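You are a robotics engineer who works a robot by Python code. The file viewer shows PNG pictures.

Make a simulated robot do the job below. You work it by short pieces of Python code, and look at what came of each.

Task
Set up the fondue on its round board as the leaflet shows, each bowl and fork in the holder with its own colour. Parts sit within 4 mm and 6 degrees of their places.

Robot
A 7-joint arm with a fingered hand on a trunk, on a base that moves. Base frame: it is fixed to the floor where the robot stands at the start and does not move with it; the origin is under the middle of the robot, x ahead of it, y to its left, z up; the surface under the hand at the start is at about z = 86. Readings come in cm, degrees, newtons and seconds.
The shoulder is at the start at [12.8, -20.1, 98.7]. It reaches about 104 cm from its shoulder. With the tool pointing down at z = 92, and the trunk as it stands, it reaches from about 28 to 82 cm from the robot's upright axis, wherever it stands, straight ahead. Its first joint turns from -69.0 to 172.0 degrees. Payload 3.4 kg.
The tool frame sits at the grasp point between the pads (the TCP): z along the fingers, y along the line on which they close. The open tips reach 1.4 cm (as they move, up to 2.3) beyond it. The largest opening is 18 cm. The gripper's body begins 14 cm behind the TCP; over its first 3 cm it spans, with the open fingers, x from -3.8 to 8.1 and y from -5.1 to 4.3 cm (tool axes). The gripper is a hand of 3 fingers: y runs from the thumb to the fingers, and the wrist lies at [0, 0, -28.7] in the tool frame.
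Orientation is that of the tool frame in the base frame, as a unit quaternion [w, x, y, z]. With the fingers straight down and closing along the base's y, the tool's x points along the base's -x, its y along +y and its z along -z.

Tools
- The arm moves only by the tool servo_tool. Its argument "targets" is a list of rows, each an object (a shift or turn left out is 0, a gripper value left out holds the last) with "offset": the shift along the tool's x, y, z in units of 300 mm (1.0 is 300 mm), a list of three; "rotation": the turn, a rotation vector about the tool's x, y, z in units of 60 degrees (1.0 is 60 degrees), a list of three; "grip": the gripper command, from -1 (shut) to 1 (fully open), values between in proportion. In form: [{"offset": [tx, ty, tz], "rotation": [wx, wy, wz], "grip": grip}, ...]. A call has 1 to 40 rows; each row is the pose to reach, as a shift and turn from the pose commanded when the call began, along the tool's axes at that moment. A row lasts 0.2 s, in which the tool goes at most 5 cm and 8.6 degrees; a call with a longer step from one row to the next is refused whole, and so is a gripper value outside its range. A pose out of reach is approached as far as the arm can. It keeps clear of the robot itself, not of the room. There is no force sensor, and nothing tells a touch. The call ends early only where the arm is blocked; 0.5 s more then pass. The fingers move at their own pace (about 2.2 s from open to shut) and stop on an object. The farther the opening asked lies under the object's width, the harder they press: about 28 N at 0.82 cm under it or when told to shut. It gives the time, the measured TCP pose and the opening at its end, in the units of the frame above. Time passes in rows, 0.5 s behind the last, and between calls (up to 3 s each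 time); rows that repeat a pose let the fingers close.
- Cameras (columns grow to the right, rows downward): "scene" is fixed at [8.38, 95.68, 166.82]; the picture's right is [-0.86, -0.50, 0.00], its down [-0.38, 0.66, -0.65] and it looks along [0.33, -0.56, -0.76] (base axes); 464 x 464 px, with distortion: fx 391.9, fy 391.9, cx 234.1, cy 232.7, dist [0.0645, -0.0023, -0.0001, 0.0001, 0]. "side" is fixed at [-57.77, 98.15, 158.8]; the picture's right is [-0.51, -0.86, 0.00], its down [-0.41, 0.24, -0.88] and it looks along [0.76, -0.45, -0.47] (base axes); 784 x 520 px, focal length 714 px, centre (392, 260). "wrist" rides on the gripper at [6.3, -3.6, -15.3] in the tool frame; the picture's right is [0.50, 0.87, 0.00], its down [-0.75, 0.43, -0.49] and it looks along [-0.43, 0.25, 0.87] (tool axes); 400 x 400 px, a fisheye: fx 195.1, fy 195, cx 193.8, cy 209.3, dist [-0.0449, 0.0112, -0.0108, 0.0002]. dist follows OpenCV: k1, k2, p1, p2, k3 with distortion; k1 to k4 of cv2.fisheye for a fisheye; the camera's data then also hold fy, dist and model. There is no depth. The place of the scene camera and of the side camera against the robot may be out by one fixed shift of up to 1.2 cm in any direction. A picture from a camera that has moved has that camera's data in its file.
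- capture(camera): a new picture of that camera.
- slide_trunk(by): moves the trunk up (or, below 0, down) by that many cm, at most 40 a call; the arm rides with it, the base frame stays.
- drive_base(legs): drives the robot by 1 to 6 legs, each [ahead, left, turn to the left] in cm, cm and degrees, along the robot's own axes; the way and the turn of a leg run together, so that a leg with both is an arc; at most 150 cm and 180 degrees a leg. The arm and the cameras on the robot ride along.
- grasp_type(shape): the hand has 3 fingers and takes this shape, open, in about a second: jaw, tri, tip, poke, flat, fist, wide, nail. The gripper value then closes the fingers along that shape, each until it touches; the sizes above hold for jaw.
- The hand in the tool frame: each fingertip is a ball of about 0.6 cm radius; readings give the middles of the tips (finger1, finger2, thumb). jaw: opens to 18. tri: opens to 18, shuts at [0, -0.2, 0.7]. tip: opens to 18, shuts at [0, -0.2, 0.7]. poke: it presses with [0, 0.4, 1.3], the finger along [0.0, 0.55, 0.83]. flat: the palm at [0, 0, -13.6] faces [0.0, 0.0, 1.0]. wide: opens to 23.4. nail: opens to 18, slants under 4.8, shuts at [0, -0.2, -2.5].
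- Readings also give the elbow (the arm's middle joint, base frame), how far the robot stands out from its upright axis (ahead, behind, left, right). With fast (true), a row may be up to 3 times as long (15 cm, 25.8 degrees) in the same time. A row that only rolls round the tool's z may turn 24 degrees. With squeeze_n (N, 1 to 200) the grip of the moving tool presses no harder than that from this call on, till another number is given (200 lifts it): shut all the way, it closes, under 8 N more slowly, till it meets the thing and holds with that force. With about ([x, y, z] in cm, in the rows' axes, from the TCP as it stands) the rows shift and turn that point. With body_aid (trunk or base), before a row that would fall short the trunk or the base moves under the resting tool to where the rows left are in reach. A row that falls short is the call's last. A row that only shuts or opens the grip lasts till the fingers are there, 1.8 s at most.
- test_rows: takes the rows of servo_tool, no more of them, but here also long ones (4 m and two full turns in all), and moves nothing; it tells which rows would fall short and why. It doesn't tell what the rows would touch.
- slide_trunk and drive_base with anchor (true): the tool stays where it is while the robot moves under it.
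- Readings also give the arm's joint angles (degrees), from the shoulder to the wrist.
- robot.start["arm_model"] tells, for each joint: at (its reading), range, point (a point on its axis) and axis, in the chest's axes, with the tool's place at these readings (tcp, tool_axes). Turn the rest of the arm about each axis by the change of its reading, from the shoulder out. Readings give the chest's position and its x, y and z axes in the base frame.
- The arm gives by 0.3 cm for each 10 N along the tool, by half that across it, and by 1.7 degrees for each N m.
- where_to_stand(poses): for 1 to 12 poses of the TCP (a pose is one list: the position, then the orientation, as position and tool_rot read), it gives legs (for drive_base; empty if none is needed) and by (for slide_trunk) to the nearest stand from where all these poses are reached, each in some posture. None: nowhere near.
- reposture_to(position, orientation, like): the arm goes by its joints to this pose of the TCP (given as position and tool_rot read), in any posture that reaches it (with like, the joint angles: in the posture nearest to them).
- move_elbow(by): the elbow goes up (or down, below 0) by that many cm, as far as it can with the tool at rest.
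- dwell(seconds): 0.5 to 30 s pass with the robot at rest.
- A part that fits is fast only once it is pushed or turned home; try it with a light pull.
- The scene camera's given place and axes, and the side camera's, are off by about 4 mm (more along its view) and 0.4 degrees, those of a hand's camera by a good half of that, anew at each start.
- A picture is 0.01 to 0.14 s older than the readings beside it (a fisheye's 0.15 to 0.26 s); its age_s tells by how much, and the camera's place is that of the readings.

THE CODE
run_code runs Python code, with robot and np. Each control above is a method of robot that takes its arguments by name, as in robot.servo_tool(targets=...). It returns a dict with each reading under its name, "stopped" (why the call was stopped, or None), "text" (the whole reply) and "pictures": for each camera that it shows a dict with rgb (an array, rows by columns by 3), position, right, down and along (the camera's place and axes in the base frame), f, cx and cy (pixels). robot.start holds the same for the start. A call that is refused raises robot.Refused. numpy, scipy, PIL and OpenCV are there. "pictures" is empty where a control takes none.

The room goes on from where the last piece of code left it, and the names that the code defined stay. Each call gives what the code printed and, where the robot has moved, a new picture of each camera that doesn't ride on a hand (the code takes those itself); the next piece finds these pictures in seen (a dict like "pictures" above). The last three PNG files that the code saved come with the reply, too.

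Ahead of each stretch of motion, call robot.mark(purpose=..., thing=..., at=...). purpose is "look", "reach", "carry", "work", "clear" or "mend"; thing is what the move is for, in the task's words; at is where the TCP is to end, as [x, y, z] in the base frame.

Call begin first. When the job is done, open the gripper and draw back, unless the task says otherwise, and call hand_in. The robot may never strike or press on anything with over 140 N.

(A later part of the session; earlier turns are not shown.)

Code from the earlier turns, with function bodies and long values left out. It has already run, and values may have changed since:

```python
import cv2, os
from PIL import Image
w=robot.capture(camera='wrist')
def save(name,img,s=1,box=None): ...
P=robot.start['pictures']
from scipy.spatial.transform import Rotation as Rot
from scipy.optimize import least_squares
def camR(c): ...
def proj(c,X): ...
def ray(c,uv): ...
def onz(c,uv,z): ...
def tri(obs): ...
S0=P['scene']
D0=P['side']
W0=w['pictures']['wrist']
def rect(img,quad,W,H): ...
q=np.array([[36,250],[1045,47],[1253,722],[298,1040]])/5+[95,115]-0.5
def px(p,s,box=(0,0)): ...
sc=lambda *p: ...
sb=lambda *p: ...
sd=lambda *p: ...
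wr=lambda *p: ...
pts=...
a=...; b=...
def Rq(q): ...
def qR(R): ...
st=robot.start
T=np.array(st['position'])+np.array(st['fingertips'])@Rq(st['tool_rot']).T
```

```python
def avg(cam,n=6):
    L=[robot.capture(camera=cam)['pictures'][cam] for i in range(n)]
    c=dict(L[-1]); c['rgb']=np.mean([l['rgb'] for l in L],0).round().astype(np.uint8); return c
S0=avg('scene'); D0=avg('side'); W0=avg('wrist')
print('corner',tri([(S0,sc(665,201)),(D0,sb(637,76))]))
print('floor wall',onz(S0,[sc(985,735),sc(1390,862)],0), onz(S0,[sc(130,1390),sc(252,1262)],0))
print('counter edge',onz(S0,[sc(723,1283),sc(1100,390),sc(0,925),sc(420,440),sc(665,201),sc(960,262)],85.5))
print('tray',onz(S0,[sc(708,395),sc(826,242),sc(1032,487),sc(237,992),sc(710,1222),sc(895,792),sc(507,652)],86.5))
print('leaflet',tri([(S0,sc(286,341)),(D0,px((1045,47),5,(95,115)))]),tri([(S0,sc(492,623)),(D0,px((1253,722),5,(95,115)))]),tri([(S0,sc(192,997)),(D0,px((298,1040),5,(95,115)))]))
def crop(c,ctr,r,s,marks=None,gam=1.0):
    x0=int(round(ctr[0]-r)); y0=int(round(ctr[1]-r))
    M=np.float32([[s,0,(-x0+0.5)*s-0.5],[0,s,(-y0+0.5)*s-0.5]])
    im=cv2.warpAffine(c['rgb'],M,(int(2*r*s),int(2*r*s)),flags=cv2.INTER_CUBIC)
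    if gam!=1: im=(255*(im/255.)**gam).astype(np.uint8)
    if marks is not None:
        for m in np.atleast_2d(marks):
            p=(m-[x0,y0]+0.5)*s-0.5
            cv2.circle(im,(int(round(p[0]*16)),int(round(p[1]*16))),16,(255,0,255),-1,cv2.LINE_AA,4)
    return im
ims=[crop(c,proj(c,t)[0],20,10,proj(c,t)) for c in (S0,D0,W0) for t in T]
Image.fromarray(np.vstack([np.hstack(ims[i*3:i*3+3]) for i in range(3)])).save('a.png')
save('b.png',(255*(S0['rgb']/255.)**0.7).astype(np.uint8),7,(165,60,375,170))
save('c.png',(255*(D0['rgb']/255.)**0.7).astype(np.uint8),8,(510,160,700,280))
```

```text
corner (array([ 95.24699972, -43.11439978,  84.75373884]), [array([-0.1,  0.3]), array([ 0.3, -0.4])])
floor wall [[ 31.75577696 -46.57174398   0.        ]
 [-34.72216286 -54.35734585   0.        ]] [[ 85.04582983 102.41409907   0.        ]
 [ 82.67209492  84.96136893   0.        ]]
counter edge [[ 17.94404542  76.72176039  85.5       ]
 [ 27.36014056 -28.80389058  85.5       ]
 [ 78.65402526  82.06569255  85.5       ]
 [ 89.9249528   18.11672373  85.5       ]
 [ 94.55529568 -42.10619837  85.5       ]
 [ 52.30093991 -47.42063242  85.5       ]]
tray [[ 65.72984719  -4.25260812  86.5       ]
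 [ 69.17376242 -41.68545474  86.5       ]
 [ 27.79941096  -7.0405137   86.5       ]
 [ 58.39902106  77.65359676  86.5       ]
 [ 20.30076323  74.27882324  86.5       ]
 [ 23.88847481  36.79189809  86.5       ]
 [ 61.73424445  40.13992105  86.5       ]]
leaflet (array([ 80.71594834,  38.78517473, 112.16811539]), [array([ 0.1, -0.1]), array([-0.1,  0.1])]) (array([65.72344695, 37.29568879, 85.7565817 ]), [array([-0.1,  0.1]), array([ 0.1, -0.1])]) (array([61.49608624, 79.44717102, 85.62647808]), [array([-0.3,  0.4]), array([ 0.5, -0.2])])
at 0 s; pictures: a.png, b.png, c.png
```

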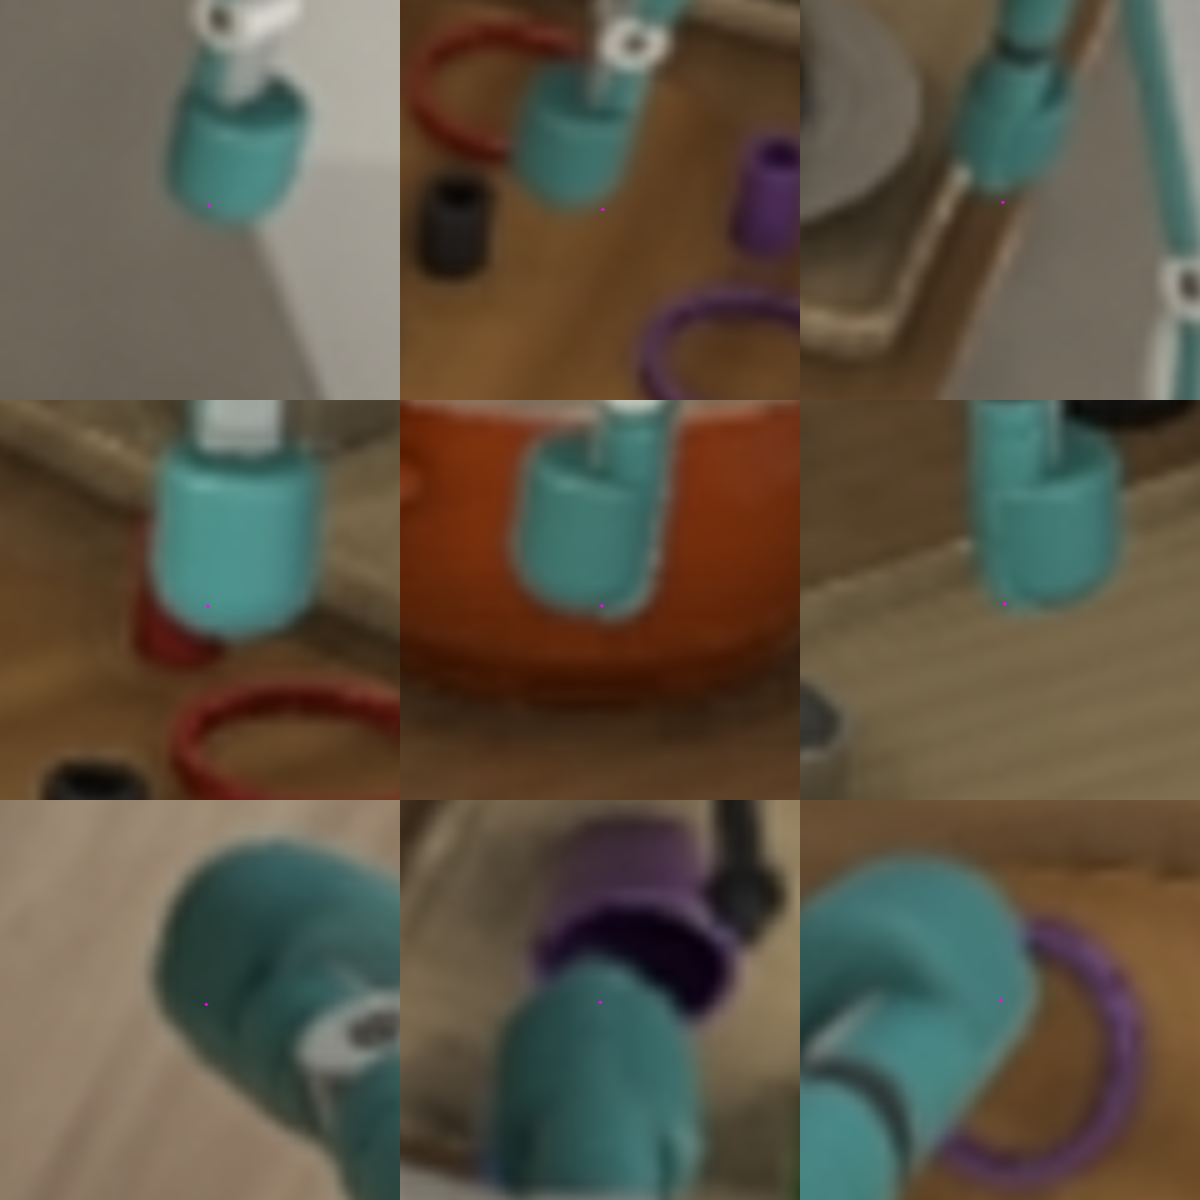

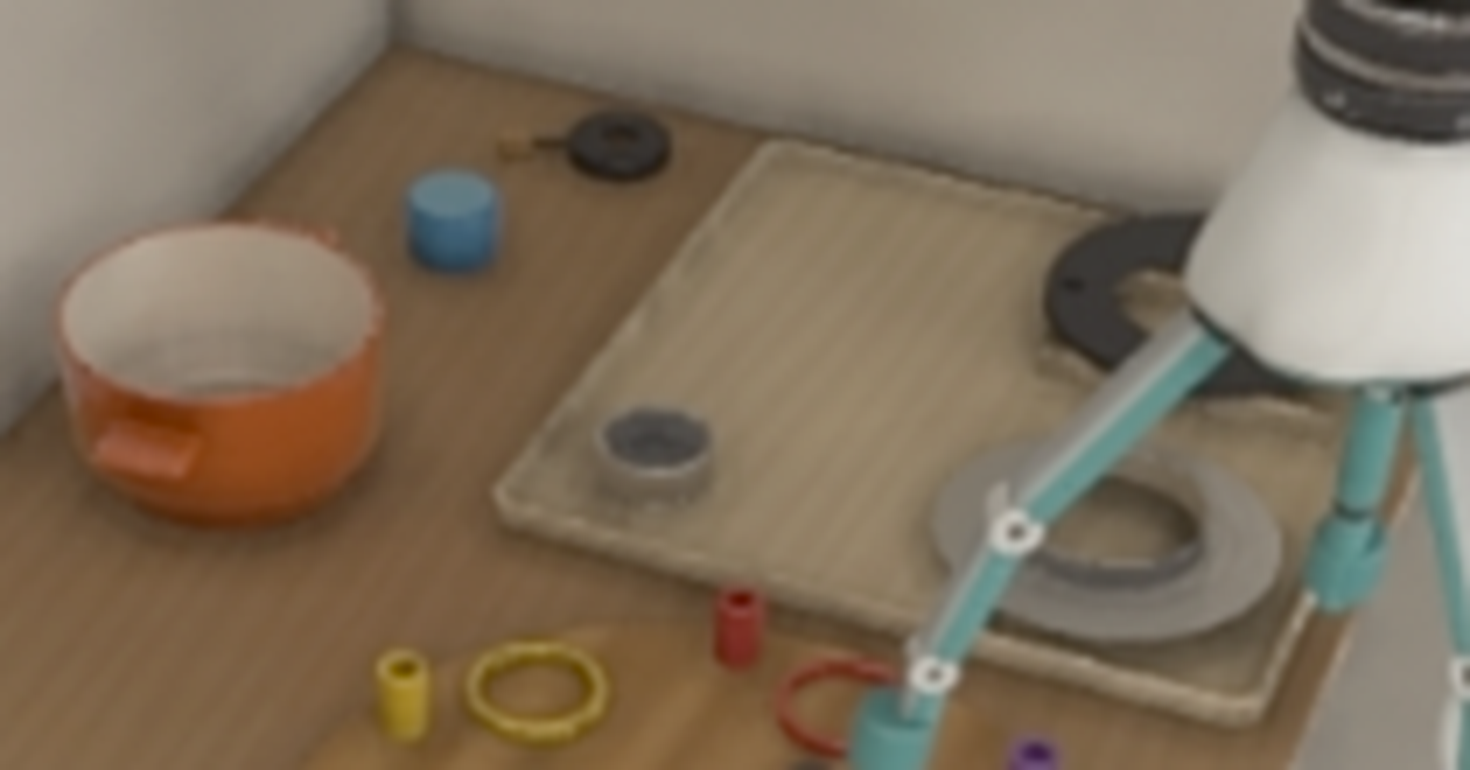

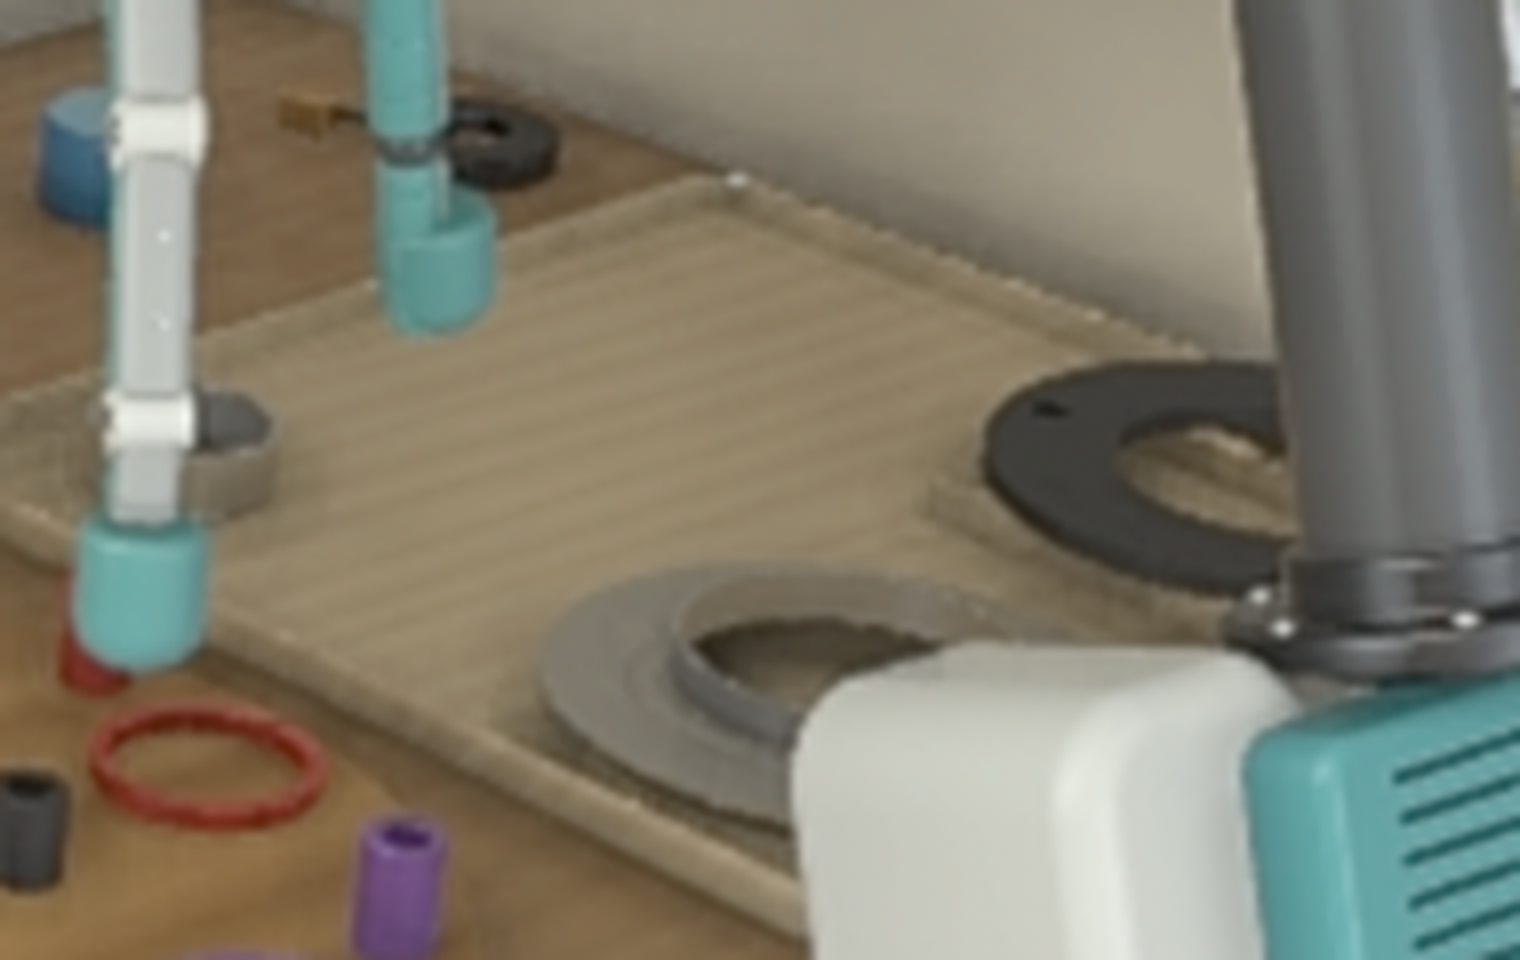

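```python
AM=robot.start['arm_model']
AMp=np.array(AM['point']); AMa=np.array(AM['axis']); AMa/=np.linalg.norm(AMa,axis=1,keepdims=True); AMq=np.array(AM['at']); AMr=np.array(AM['range'])
def fk(q,st):
    R=np.eye(3); t=np.zeros(3); pts=[]; ax=[]
    for i in range(7):
        pts.append(R@AMp[i]+t); ax.append(R@AMa[i])
        Ri=Rot.from_rotvec(AMa[i]*np.radians(q[i]-AMq[i])).as_matrix()
        t=R@(AMp[i]-Ri@AMp[i])+t; R=R@Ri
    C=np.array(st['chest axes']).T; c0=np.array(st['chest position'])
    p=C@(R@np.array(AM['tcp'])+t)+c0; Rt=C@R@np.array(AM['tool_axes']).T
    return p,Rt,np.array(pts)@C.T+c0,np.array(ax)@C.T
p,Rt,J,A=fk(st['joint angles'],st); print(p,Rt.round(3),J.round(1),A.round(2),sep='\n')
def Rdown(psi,tilt=0,taz=0):
    # tool x at azimuth psi, fingers down; then wrist leaned by tilt toward azimuth taz
    c,s=np.cos(np.radians(psi)),np.sin(np.radians(psi))
    x=np.array([c,s,0]); z=np.array([0,0,-1.]); R=np.array([x,np.cross(z,x),z]).T
    ax=np.array([-np.sin(np.radians(taz)),np.cos(np.radians(taz)),0])
    return Rot.from_rotvec(ax*np.radians(tilt)).as_matrix()@R
def row(p0,R0,p,R,g=None):
    d={'offset':[float(v) for v in R0.T@(np.array(p)-p0)/30],'rotation':[float(v) for v in Rot.from_matrix(R0.T@R).as_rotvec()/np.radians(60)]}
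    if g is not None: d['grip']=float(g)
    return d
p0=np.array(st['position']); R0=Rq(st['tool_rot'])
for psi in (100,60,30):
    r=robot.test_rows(targets=[row(p0,R0,[60,-10.5,100],Rdown(psi))]); print(psi,r)
```

```text
[ 20.54099893  29.50564649 113.22553341]
[[-1.    -0.001  0.003]
 [-0.001  1.    -0.001]
 [-0.003 -0.001 -1.   ]]
[[ 12.7 -12.6  98.7]
 [ 12.7 -20.1  98.7]
 [ 18.5 -15.5 107.6]
 [ 30.3  -2.  127.9]
 [ 30.7   8.2 133.9]
 [ 20.4  29.5 141.9]
 [ 20.5  29.5 136.4]]
[[-0.   -1.    0.  ]
 [ 0.84  0.   -0.54]
 [ 0.5   0.4   0.77]
 [-0.7  -0.34  0.63]
 [-0.16  0.93  0.33]
 [-0.99 -0.16 -0.  ]
 [ 0.   -0.   -1.  ]]
100 {'stopped': None, 'text': 'every row is in reach\nfingertips at the last pose, as now bent (base frame): [[63.3, -1.5, 99.4], [66.1, -17.9, 99.4], [50.5, -12.2, 99.4]]', 'every row is in reach': '', 'fingertips at the last pose, as now bent (base frame)': [[63.3, -1.5, 99.4], [66.1, -17.9, 99.4], [50.5, -12.2, 99.4]], 'pictures': {}}
60 {'stopped': None, 'text': 'every row is in reach\nfingertips at the last pose, as now bent (base frame): [[68.3, -5.7, 99.4], [60.0, -20.1, 99.4], [51.7, -5.7, 99.4]]', 'every row is in reach': '', 'fingertips at the last pose, as now bent (base frame)': [[68.3, -5.7, 99.4], [60.0, -20.1, 99.4], [51.7, -5.7, 99.4]], 'pictures': {}}
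30 {'stopped': None, 'text': 'every row is in reach\nfingertips at the last pose, as now bent (base frame): [[69.6, -10.5, 99.4], [55.2, -18.8, 99.4], [55.2, -2.2, 99.4]]', 'every row is in reach': '', 'fingertips at the last pose, as now bent (base frame)': [[69.6, -10.5, 99.4], [55.2, -18.8, 99.4], [55.2, -2.2, 99.4]], 'pictures': {}}
at 0 s; pictures: scene, side
```

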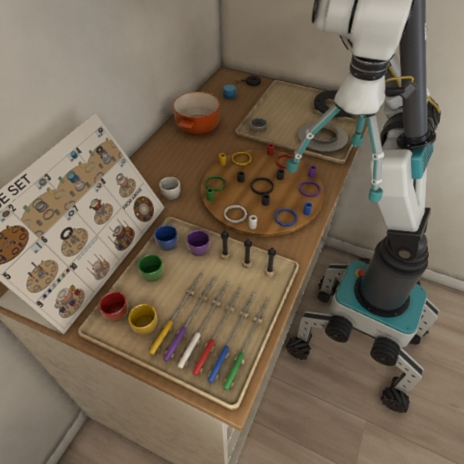

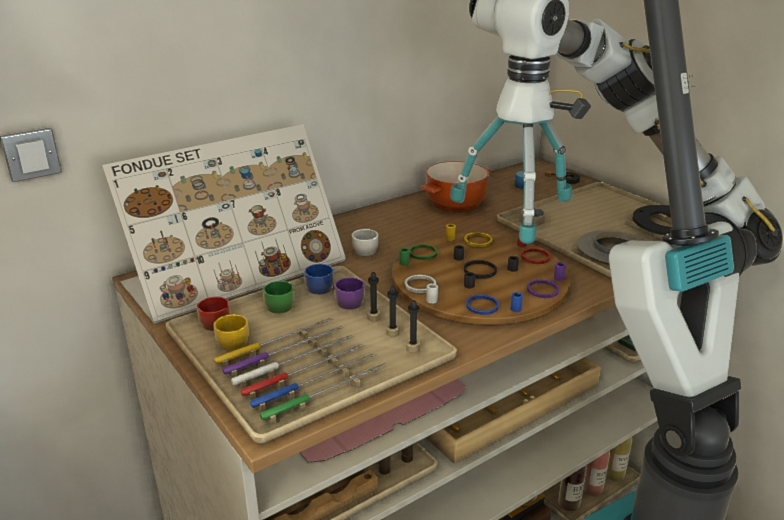

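```python
from scipy.ndimage import map_coordinates, gaussian_filter1d
from scipy.spatial import ConvexHull
ANG=np.linspace(0,2*np.pi,48,endpoint=False)
def circ(c,r,ax=None,n=None):
    a=ANG if n is None else np.linspace(0,2*np.pi,n,endpoint=False)
    if ax is None: u=np.array([1.,0,0]); v=np.array([0,1.,0])
    else:
        ax=np.array(ax,float)/np.linalg.norm(ax); u=np.cross(ax,[0.3,0.5,0.81]); u/=np.linalg.norm(u); v=np.cross(ax,u)
    return np.array(c,float)+r*1.0014*(np.outer(np.cos(a),u)+np.outer(np.sin(a),v))
def hull(p):
    i=cv2.convexHull(p.astype(np.float32),returnPoints=False)[:,0]; q=p[i]
    if np.sum(q[:,0]*np.roll(q[:,1],-1)-q[:,1]*np.roll(q[:,0],-1))<0: q=q[::-1]
    return q
def polys(c,sh):
    kind,cs=sh
    if kind=='hull': return [hull(proj(c,np.vstack(cs)))]
    return [hull(proj(c,x)) for x in cs]
def sdist(ps,e):
    out=[]
    for q in ps:
        d=np.roll(q,-1,0)-q; L=np.linalg.norm(d,axis=1); k=L>1e-6; n=np.stack([d[k,1],-d[k,0]],1)/L[k,None]
        out.append((e@n.T-np.sum(n*q[k],1)).max(1))
    return np.max(out,0)
def samples(ps,step=1.0):
    Pn=[];Nn=[]
    for q in ps:
        qq=np.vstack([q,q[:1]]); s=np.r_[0,np.cumsum(np.linalg.norm(np.diff(qq,axis=0),axis=1))]
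        t=np.linspace(0,s[-1],max(12,min(120,int(s[-1]/step))),endpoint=False)
        f=lambda t:np.stack([np.interp(t%s[-1],s,qq[:,0]),np.interp(t%s[-1],s,qq[:,1])],1)
        p=f(t); d=f(t+0.4)-f(t-0.4); n=np.stack([d[:,1],-d[:,0]],1); n/=np.linalg.norm(n,axis=1,keepdims=True)+1e-9
        k=sdist(ps,p)<0.05; Pn.append(p[k]); Nn.append(n[k])
    return np.vstack(Pn),np.vstack(Nn)
def prep(c):
    if 'sp' not in c:
        from scipy.ndimage import spline_filter
        c['sp']=[spline_filter(c['rgb'][...,i].astype(float),3) for i in range(3)]
    return c
def edges(c,p,n,r=2.0,thr=4):
    t=np.arange(-r-0.5,r+0.51,0.125); X=p[:,None]+n[:,None]*t[None,:,None]
    V=np.stack([map_coordinates(s,[X[...,1],X[...,0]],order=3,prefilter=False,mode='nearest') for s in c['sp']],-1)
    g=np.linalg.norm(gaussian_filter1d(V,2.5,axis=1,order=1,mode='nearest'),axis=2)/0.125
    pk=np.zeros_like(g); m=(g[:,1:-1]>=g[:,2:])&(g[:,1:-1]>g[:,:-2]); pk[:,1:-1]=g[:,1:-1]*m
    pk[:,np.abs(t)>r]=0
    i=np.argmax(pk*np.exp(-0.5*(t/(0.8*r))**2),1); j=np.arange(len(p)); gm=pk[j,i]; i=np.clip(i,1,len(t)-2)
    den=g[j,i-1]-2*g[j,i]+g[j,i+1]; o=t[i]+0.125*0.5*(g[j,i-1]-g[j,i+1])/np.where(np.abs(den)<1e-9,-1,den)
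    e=p+n*o[:,None]; H,W=c['rgb'].shape[:2]
    ok=(gm>thr)&(e[:,0]>1)&(e[:,0]<W-2)&(e[:,1]>1)&(e[:,1]<H-2)
    if 'mask' in c: ok&=~c['mask'][np.clip(e[:,1].round().astype(int),0,H-1),np.clip(e[:,0].round().astype(int),0,W-1)]
    return e[ok]
G={}; PRI={}
def addp(k,v,s=None):
    G[k]=float(v)
    if s: PRI[k]=(float(v),s)
for cam,st_,sr in (('S',1.0,0.4),('D',1.0,0.4),('W',0.2,0.25)):
    for i in range(3): addp(f'{cam}t{i}',0,st_); addp(f'{cam}r{i}',0,sr)
def cc(c,g=None):
    g=g or G; k=c['kind']; R=camR(c); dt=np.array([g[f'{k}t{i}'] for i in range(3)]); dr=np.radians([g[f'{k}r{i}'] for i in range(3)])
    pos=c['position']+(R.T@dt if k=='W' else dt)
    v=c.get('id')
    if v and f'{v}t0' in g:
        pos=pos+np.array([g[f'{v}t{i}'] for i in range(3)]); dr=dr+np.radians([g[f'{v}r{i}'] for i in range(3)])
    R2=Rot.from_rotvec(dr).as_matrix()@R
    d=dict(c); d.update(position=pos,right=R2[0],down=R2[1],along=R2[2]); return d
def tealmask(c,dil=2):
    im=c['rgb'].astype(int); m=(im[...,1]-im[...,0]>10)&(im[...,2]-im[...,0]>8)&(np.abs(im[...,1]-im[...,2])<16)
    m=cv2.morphologyEx(m.astype(np.uint8),cv2.MORPH_OPEN,np.ones((3,3),np.uint8))
    return cv2.dilate(m,np.ones((2*dil+1,2*dil+1),np.uint8))>0
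for c,k in ((S0,'S'),(D0,'D'),(W0,'W')): c['kind']=k; prep(c); c['mask']=tealmask(c)
COL=['white','blue','purple','red','yellow','green']
for k,v in dict(bx=44,by=17.4,bth=5.8,bz=87.9,R1=14.1,a1=80,ri=2.45,ro=2.95,rh=0.5,R2=16.1,a2=102.5,hr=0.9,hh=3.0,R3=6.8,sr=0.95,sh=2.3,cri=2.75,cro=3.2,BR=18,Bt=1.5).items(): addp(k,v)
def pol(g,R,a,z): a=np.radians(a+g['bth']); return np.array([g['bx']+R*np.cos(a),g['by']+R*np.sin(a),z])
def up(p,h): return np.array(p,float)+[0,0,h]
def shape(g,n):
    k,_,i=n.partition('_')
    if k in('ro','ri'): p=pol(g,g['R1'],g['a1']+60*COL.index(i),g['bz']); return ('hull' if k=='ro' else 'hole',[circ(p,g[k]),circ(up(p,g['rh']),g[k])])
    if k in('cro','cri'): p=pol(g,0,0,g['bz']); return ('hull' if k=='cro' else 'hole',[circ(p,g[k]),circ(up(p,g['rh']),g[k])])
    if k=='h': p=pol(g,g['R2'],g['a2']+60*COL.index(i),g['bz']); return ('hull',[circ(p,g['hr']),circ(up(p,g['hh']),g['hr'])])
    if k=='s': p=pol(g,g['R3'],120*int(i),g['bz']); return ('hull',[circ(p,g['sr']),circ(up(p,g['sh']),g['sr'])])
    return SH[k](g,i)
SH={}
BOARD=[f'{k}_{c}' for k in('ro','ri','h') for c in COL]+['cro','cri','s_0','s_1','s_2']
def overlay(c,names,box=None,s=5,E=None,gam=0.75,extra=None,g=None):
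    g=g or G
    c2=cc(c,g); ps=[polys(c2,shape(g,n)) for n in names]
    if box is None:
        a=np.vstack([q for p in ps for q in p]); box=[int(a[:,0].min())-6,int(a[:,1].min())-6,int(a[:,0].max())+7,int(a[:,1].max())+7]
    x0,y0,x1,y1=box
    M=np.float32([[s,0,(-x0+0.5)*s-0.5],[0,s,(-y0+0.5)*s-0.5]])
    im=cv2.warpAffine(c['rgb'],M,(int((x1-x0)*s),int((y1-y0)*s)),flags=cv2.INTER_CUBIC); im=(255*(im/255.)**gam).astype(np.uint8)
    f=lambda p:tuple(int(v) for v in np.round(((p-[x0,y0]+0.5)*s-0.5)*16))
    for p in ps:
        for q in samples(p,1.0)[0]: cv2.circle(im,f(q),12,(0,255,255),-1,cv2.LINE_AA,4)
    if extra is not None:
        for q in proj(c2,extra): cv2.circle(im,f(q),20,(255,0,255),-1,cv2.LINE_AA,4)
    return im
def fit(obs,free,rs=(3,2,1.5),verbose=True,fs=0.35):
    for r in rs:
        E=[]
        for c,names in obs:
            c2=cc(c)
            for n in names:
                p,nn=samples(polys(c2,shape(G,n))); e=edges(c,p,nn,r)
                if len(e)>3: E.append((c,n,e))
        def res(x):
            g=dict(G); g.update(zip(free,x)); C={id(c):cc(c,g) for c,_ in obs}; Sx={}
            out=[]
            for c,n,e in E:
                if n not in Sx: Sx[n]=shape(g,n)
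                d=sdist(polys(C[id(c)],Sx[n]),e)/fs
                out.append(np.sign(d)*np.sqrt(np.log1p(d*d))*0.5)
            out.append([(g[k]-PRI[k][0])/PRI[k][1] for k in free if k in PRI])
            return np.concatenate(out)
        x0=np.array([G[k] for k in free])
        s=least_squares(lambda d:res(x0+d),np.zeros(len(free)),jac=lambda d:numjac(lambda d:res(x0+d),d),max_nfev=8)
        G.update(zip(free,x0+s.x))
    if verbose:
        sd=np.sqrt(np.diag(np.linalg.pinv(s.jac.T@s.jac)))
        print('; '.join(f'{k} {G[k]:.2f}±{d:.2f}' for k,d in zip(free,sd)))
        print('med px',[round(float(np.median(np.abs(np.concatenate([sdist(polys(cc(c),shape(G,n)),e) for c_,n,e in E if c_ is c]or[[9]])))),2) for c,_ in obs])
    return E
def numjac(f,x,h=2e-3):
    f0=f(x); J=np.empty((len(f0),len(x)))
    for i in range(len(x)): y=x.copy(); y[i]+=h; J[:,i]=(f(y)-f0)/h
    return J
for k in 'SD':
    G[k+'t0']=-0.9; G[k+'t1']=0.9; G[k+'t2']=0.7
G.update(bx=43.9,by=17.5,bz=88.05)
Image.fromarray(overlay(S0,BOARD,s=9)).save('a.png');Image.fromarray(overlay(D0,BOARD,s=7)).save('b.png');Image.fromarray(overlay(W0,BOARD,s=8)).save('c.png')
```

```text
at 0 s; pictures: a.png, b.png, c.png
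```

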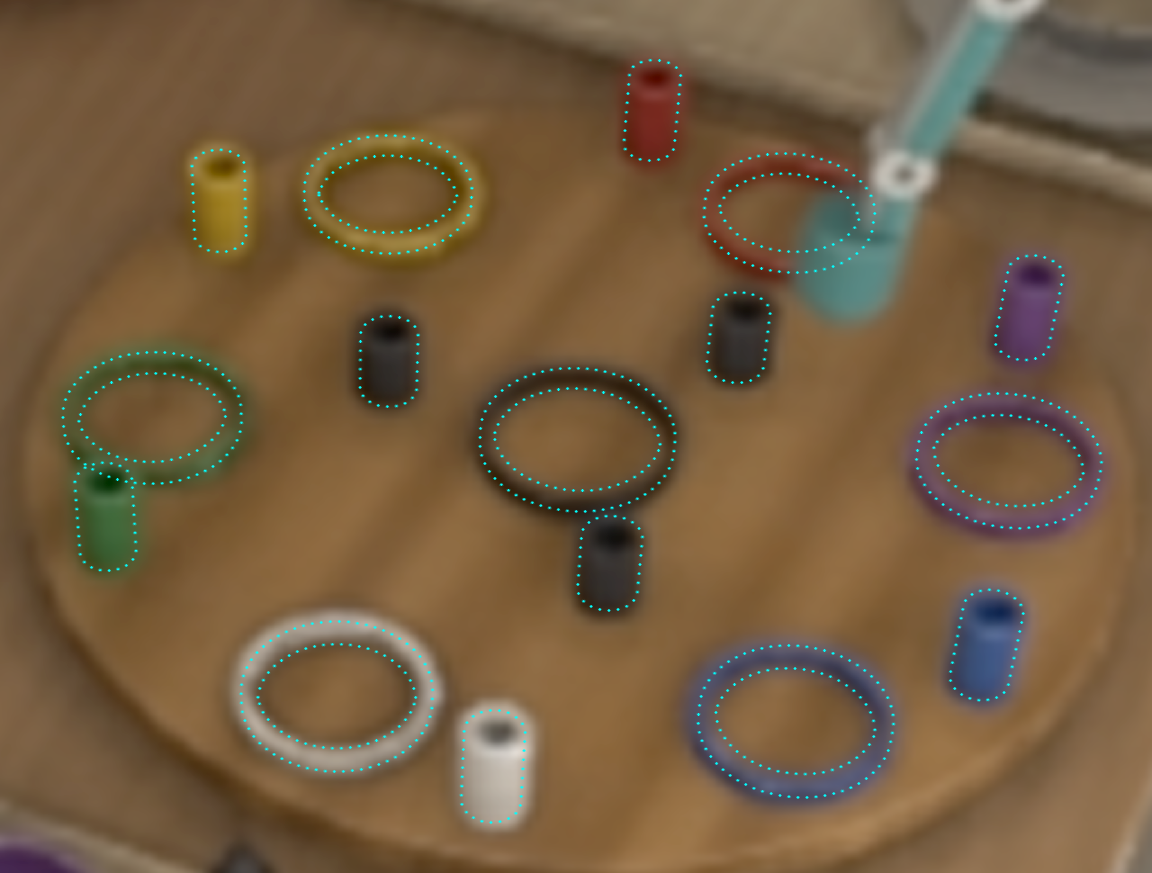

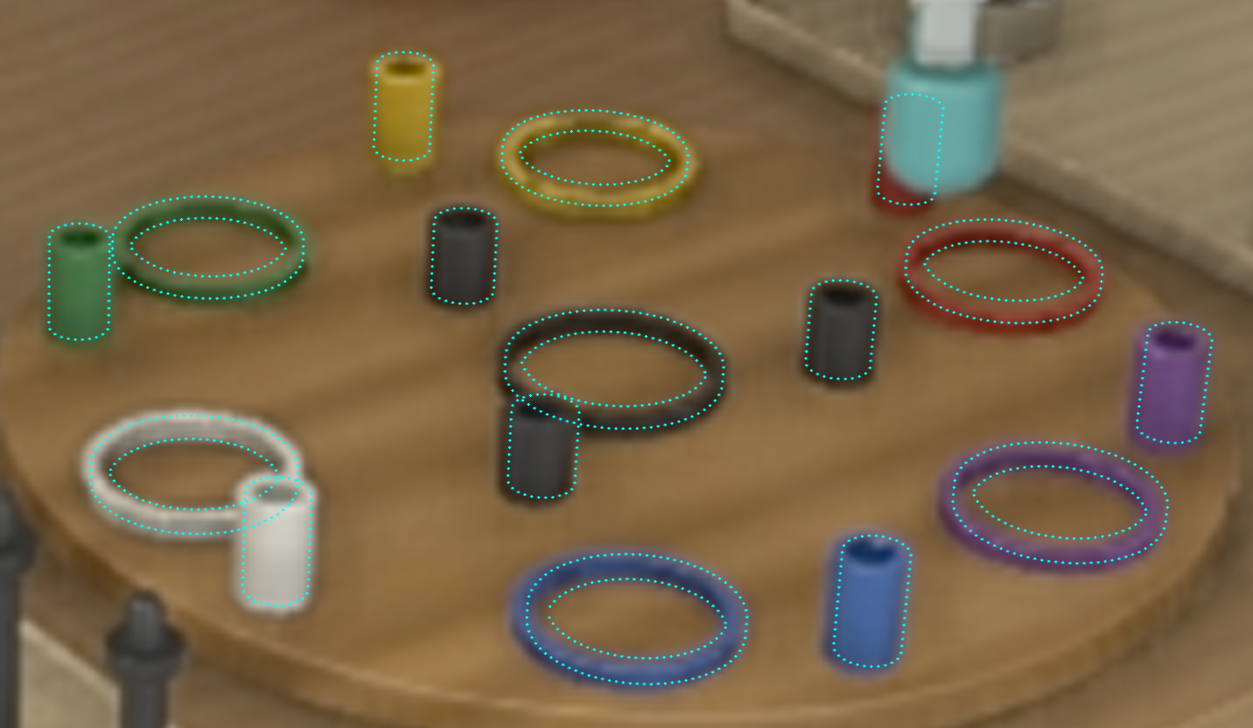

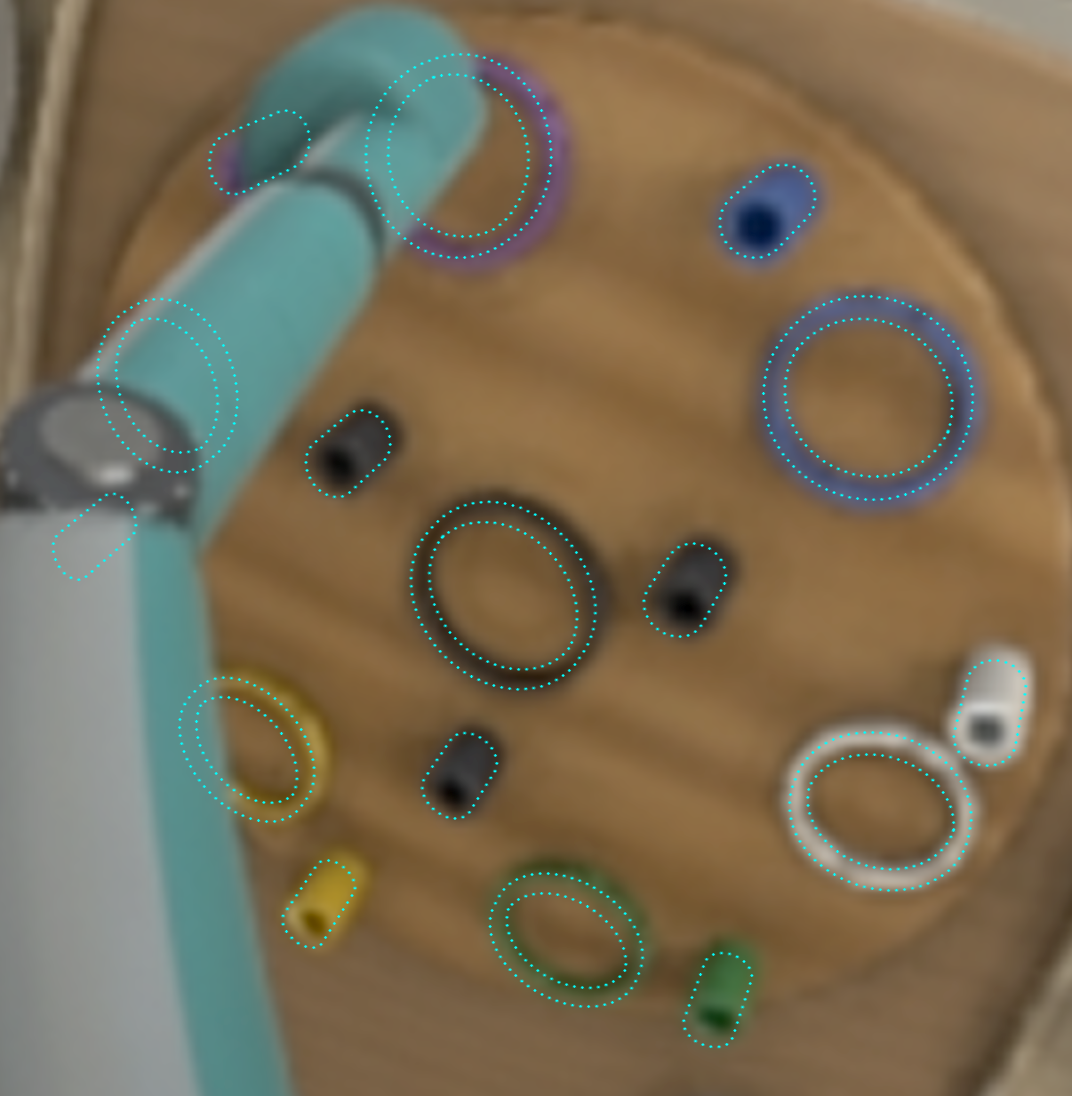

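```python
CAMP=[f'{k}{t}{i}' for k in 'SDW' for t in 'tr' for i in range(3)]
BP='bx by bth bz R1 a1 ri ro rh R2 a2 hr hh R3 sr sh cri cro'.split()
def ex(L,*bad): return [n for n in L if not any(n==b or n.endswith('_'+b) for b in bad)]
OB=[(S0,BOARD),(D0,ex(BOARD,'h_red')),(W0,ex(BOARD,'red','h_purple','ro_yellow','ri_yellow'))]
import time; t=time.time()
E=fit(OB,CAMP+BP,rs=(2,1.5,1.2)); print(time.time()-t)
def cyl(g,n): p=np.array([g[n+'x'],g[n+'y'],g[n+'z']]); return ('hull',[circ(p,g[n+'r']),circ(up(p,g[n+'h']),g[n+'r'])])
SH['c']=cyl
def addc(n,x,y,z,r,h):
    for k,v in zip('xyzrh',(x,y,z,r,h)): addp(n+k,v)
for k in ('burner','can','lid','pot','bwhite'):
    a,b,c=pts[k]; print(k,tri([(cc(S0),a),(cc(D0),b)]+([(cc(W0),c)] if c is not None else [])))
print('corner',tri([(cc(S0),sc(665,201)),(cc(D0),sb(637,76))]))
addc('bur',60,-11,86.3,2.6,2.2); addc('can',79,-22.5,86,2.2,3.5); addc('lid',76.5,-38,86,2.6,1.0)
N=['c_bur','c_can','c_lid']
Image.fromarray(overlay(S0,N,s=12)).save('a.png');Image.fromarray(overlay(D0,N,s=12)).save('b.png');Image.fromarray(overlay(W0,N,s=12)).save('c.png')
```

```text
St0 -0.33±0.35; St1 1.22±0.54; St2 1.70±0.42; Sr0 0.36±0.13; Sr1 0.27±0.16; Sr2 0.72±0.14; Dt0 -0.96±0.59; Dt1 -0.64±0.58; Dt2 2.87±0.34; Dr0 0.67±0.07; Dr1 1.03±0.14; Dr2 0.05±0.09; Wt0 0.25±0.19; Wt1 0.63±0.18; Wt2 0.10±0.19; Wr0 0.73±0.15; Wr1 0.04±0.16; Wr2 0.72±0.15; bx 44.90±0.31; by 18.47±0.26; bth 5.98±0.21; bz 88.38±0.38; R1 13.99±0.10; a1 80.19±0.16; ri 2.54±0.02; ro 3.07±0.03; rh 0.36±0.03; R2 16.02±0.12; a2 103.06±0.15; hr 1.03±0.01; hh 2.87±0.04; R3 6.89±0.05; sr 1.09±0.02; sh 2.26±0.04; cri 2.82±0.03; cro 3.49±0.03
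med px [0.34, 0.36, 0.31]
16.120046854019165
burner (array([61.14859015, -9.15756428, 88.66795705]), [array([-0.1, -0. ]), array([-1.3, -1.1]), array([-0. , -1.3])])
can (array([ 80.93071292, -21.90483027,  89.33216123]), [array([-0.6,  0.5]), array([ 2.5, -1.8]), array([1. , 0.2])])
lid (array([ 78.8928723 , -37.36101825,  86.01904642]), [array([-0.2,  0.5]), array([ 0.4, -0.7])])
pot (array([80.17755624,  0.52689058, 94.51983244]), [array([-0.2,  0.5]), array([ 0.4, -0.6])])
bwhite (array([67.2632549 , 33.58642026, 90.60739063]), [array([-0.1,  0.3]), array([0.4, 0. ]), array([-0.1,  0.3])])
corner (array([ 96.1625656 , -40.54452373,  85.07913354]), [array([-0.3,  1. ]), array([ 0.7, -1.2])])
at 0 s; pictures: a.png, b.png, c.png
```

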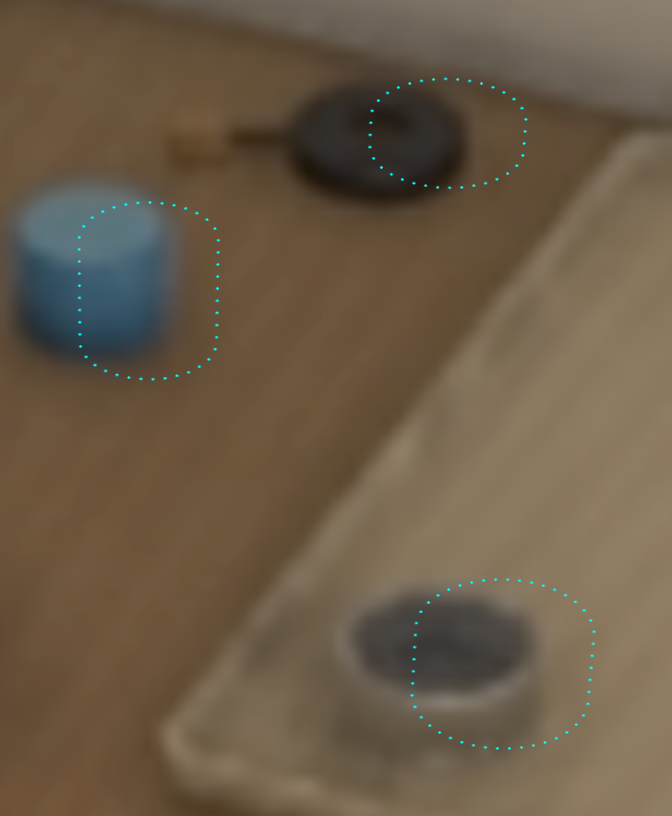

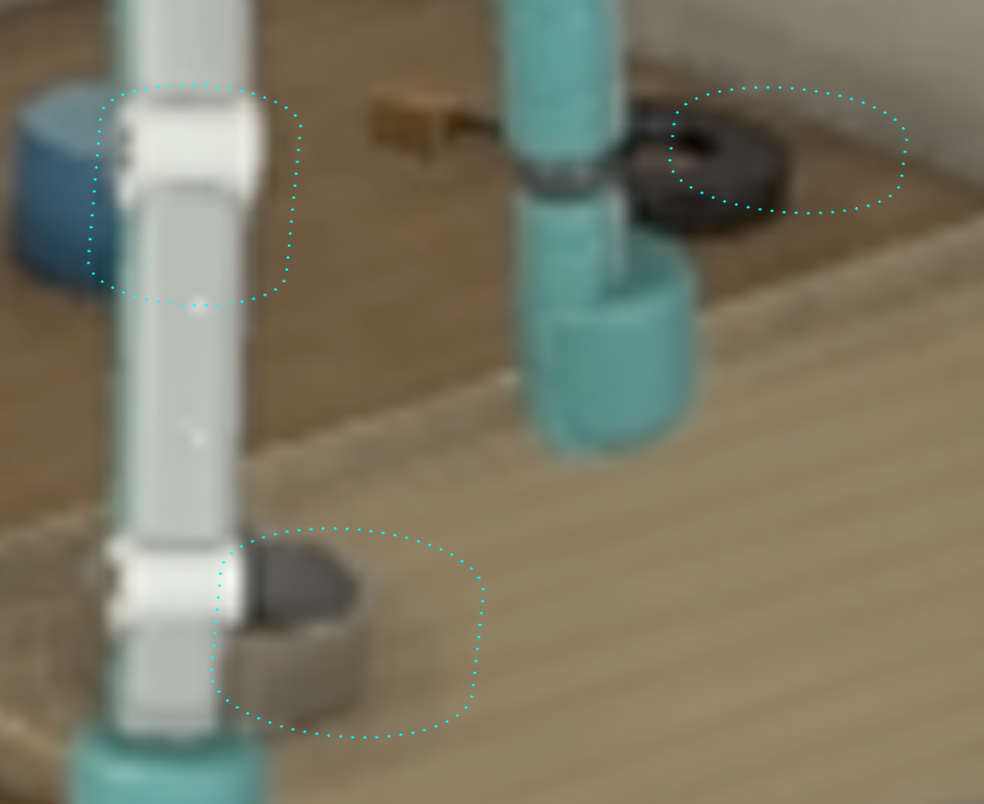

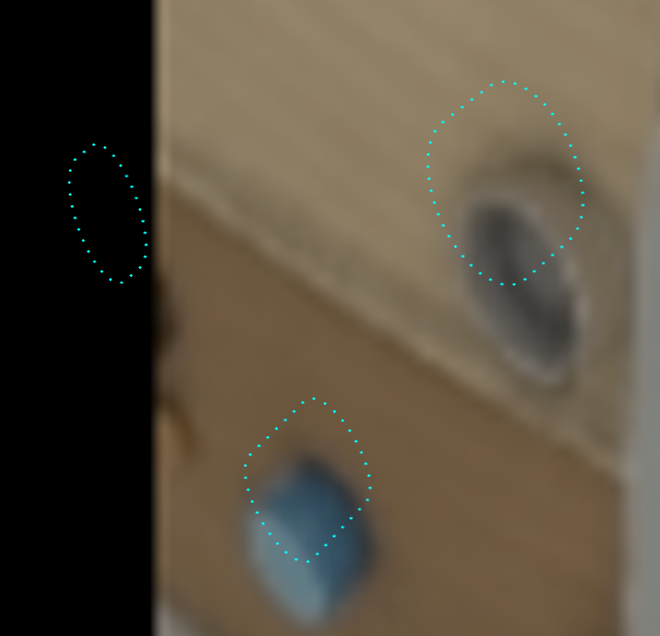

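```python
from scipy.spatial.transform import Slerp
CMD={'p':np.array(st['position'],float),'R':Rq(st['tool_rot']),'o':18.0}; LAST=dict(st); LOG=[]
def g_of(o): return float(np.clip(o/9-1,-1,1))
def plan(way,v=4.2,w=8.2,blend=4.0,ease=2.0,vend=None):
    # way: list of (p,R,opening or None); a rounded path with eased ends
    Ps=[CMD['p']];Rs=[CMD['R']];Os=[CMD['o']]
    for p,R,o in way:
        Ps.append(np.array(p,float) if p is not None else Ps[-1]); Rs.append(R if R is not None else Rs[-1]); Os.append(o if o is not None else Os[-1])
    Ps=np.array(Ps); RR=Rot.from_matrix(np.array(Rs))
    L=[max(np.linalg.norm(Ps[i+1]-Ps[i])/v,np.degrees((RR[i].inv()*RR[i+1]).magnitude())/w,1e-3) for i in range(len(way))]
    s=np.r_[0,np.cumsum(L)]; sl=Slerp(s,RR); T=s[-1]
    def pos(u):
        f=lambda u:np.array([np.interp(u,s,Ps[:,k]) for k in range(3)])
        for i in range(1,len(s)-1):
            d0=np.linalg.norm(Ps[i]-Ps[i-1]); d1=np.linalg.norm(Ps[i+1]-Ps[i])
            a=L[i-1]*min(0.45,blend/max(d0,1e-6)); b=L[i]*min(0.45,blend/max(d1,1e-6))
            if s[i]-a<u<s[i]+b and blend>0:
                t=(u-s[i]+a)/(a+b)
                if abs(a-b)>1e-9: t=(-a+np.sqrt(a*a+(b-a)*(u-s[i]+a)))/(b-a)
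                return (1-t)**2*f(s[i]-a)+2*t*(1-t)*Ps[i]+t*t*f(s[i]+b)
        return f(u)
    n=max(1,int(np.ceil(T+ease))); e=max(n-T,1e-6); e=min(e,n/2)
    tt=np.linspace(0,n,2001); vel=np.minimum(1,np.minimum(tt,n-tt)/e); cs=np.r_[0,np.cumsum((vel[1:]+vel[:-1])/2)]; cs*=T/cs[-1]
    U=np.clip(np.interp(np.arange(1,n+1),tt,cs),0,T)
    return [(pos(u),sl(u).as_matrix(),float(np.interp(u,s,Os))) for u in U]
def rows_of(poses,p0=None,R0=None,grip=True):
    p0=CMD['p'] if p0 is None else p0; R0=CMD['R'] if R0 is None else R0
    return [row(p0,R0,p,R,g_of(o) if grip else None) for p,R,o in poses]
def status(r):
    p=np.array(r['position']); R=Rq(r['tool_rot'])
    print('t',r['time_s'],'stop',r['stopped'],'pos',r['position'],'err',np.round(p-CMD['p'],2),'rot err',np.degrees(Rot.from_matrix(R@CMD['R'].T).as_rotvec()).round(2),'open',r['opening'])
    print('   q',r['joint angles'],'elbow',r['elbow'],'chest',r['chest position'],'tips',r['fingertips'])
def run(poses,quiet=False,**kw):
    global LAST
    for i in range(0,len(poses),40):
        ch=poses[i:i+40]
        r=robot.servo_tool(targets=rows_of(ch),**kw); LAST=r; LOG.append({k:v for k,v in r.items() if k!='pictures'})
        CMD.update(p=np.array(ch[-1][0],float),R=ch[-1][1],o=ch[-1][2])
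        if r['stopped'] or np.linalg.norm(np.array(r['position'])-CMD['p'])>1.5:
            print('!!',r['text']); status(r); raise RuntimeError('short')
    if not quiet: status(r)
    return r
def test(poses):
    k=max(1,int(np.ceil(len(poses)/40))); ps=poses[::-1][::k][::-1]
    t=robot.test_rows(targets=rows_of(ps))['text']; ok=t.startswith('every row')
    if not ok: print(t)
    return ok
def go(way,v=4.2,w=8.2,blend=4.0,ease=2.0,hold=0,**kw):
    ps=plan(way,v,w,blend,ease); ps+=[ps[-1]]*hold
    assert test(ps)
    return run(ps,**kw)
def mark(purpose,thing,at): robot.mark(purpose=purpose,thing=thing,at=[float(round(x,1)) for x in at])
V={}
def snap(name,cam='wrist',n=4):
    c=avg(cam,n); c['kind']={'wrist':'W','scene':'S','side':'D'}[cam]; prep(c); c['mask']=tealmask(c); c['st']={k:v for k,v in LAST.items() if k!='pictures'}; V[name]=c; return c
mark('reach','burner',[60.5,-10,87.5])
go([([60.5,-10,99],Rdown(50),9)])
c=snap('w1'); save('a.png',c['rgb'],3)
```

```text
t 4.2 stop None pos [60.35, -10.08, 98.92] err [-0.15 -0.08 -0.08] rot err [-0.1  -0.05 -0.1 ] open 8.95
   q [152.9, 32.0, -109.3, 82.5, -56.7, 99.2, -92.9] elbow [39.14, -37.88, 120.84] chest [11.36, -0.34, 99.41] tips [[4.43, 2.49, 0.79], [-4.36, 2.6, 0.63], [-0.04, -5.12, 0.69]]
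at 4 s; pictures: scene, side, a.png
```

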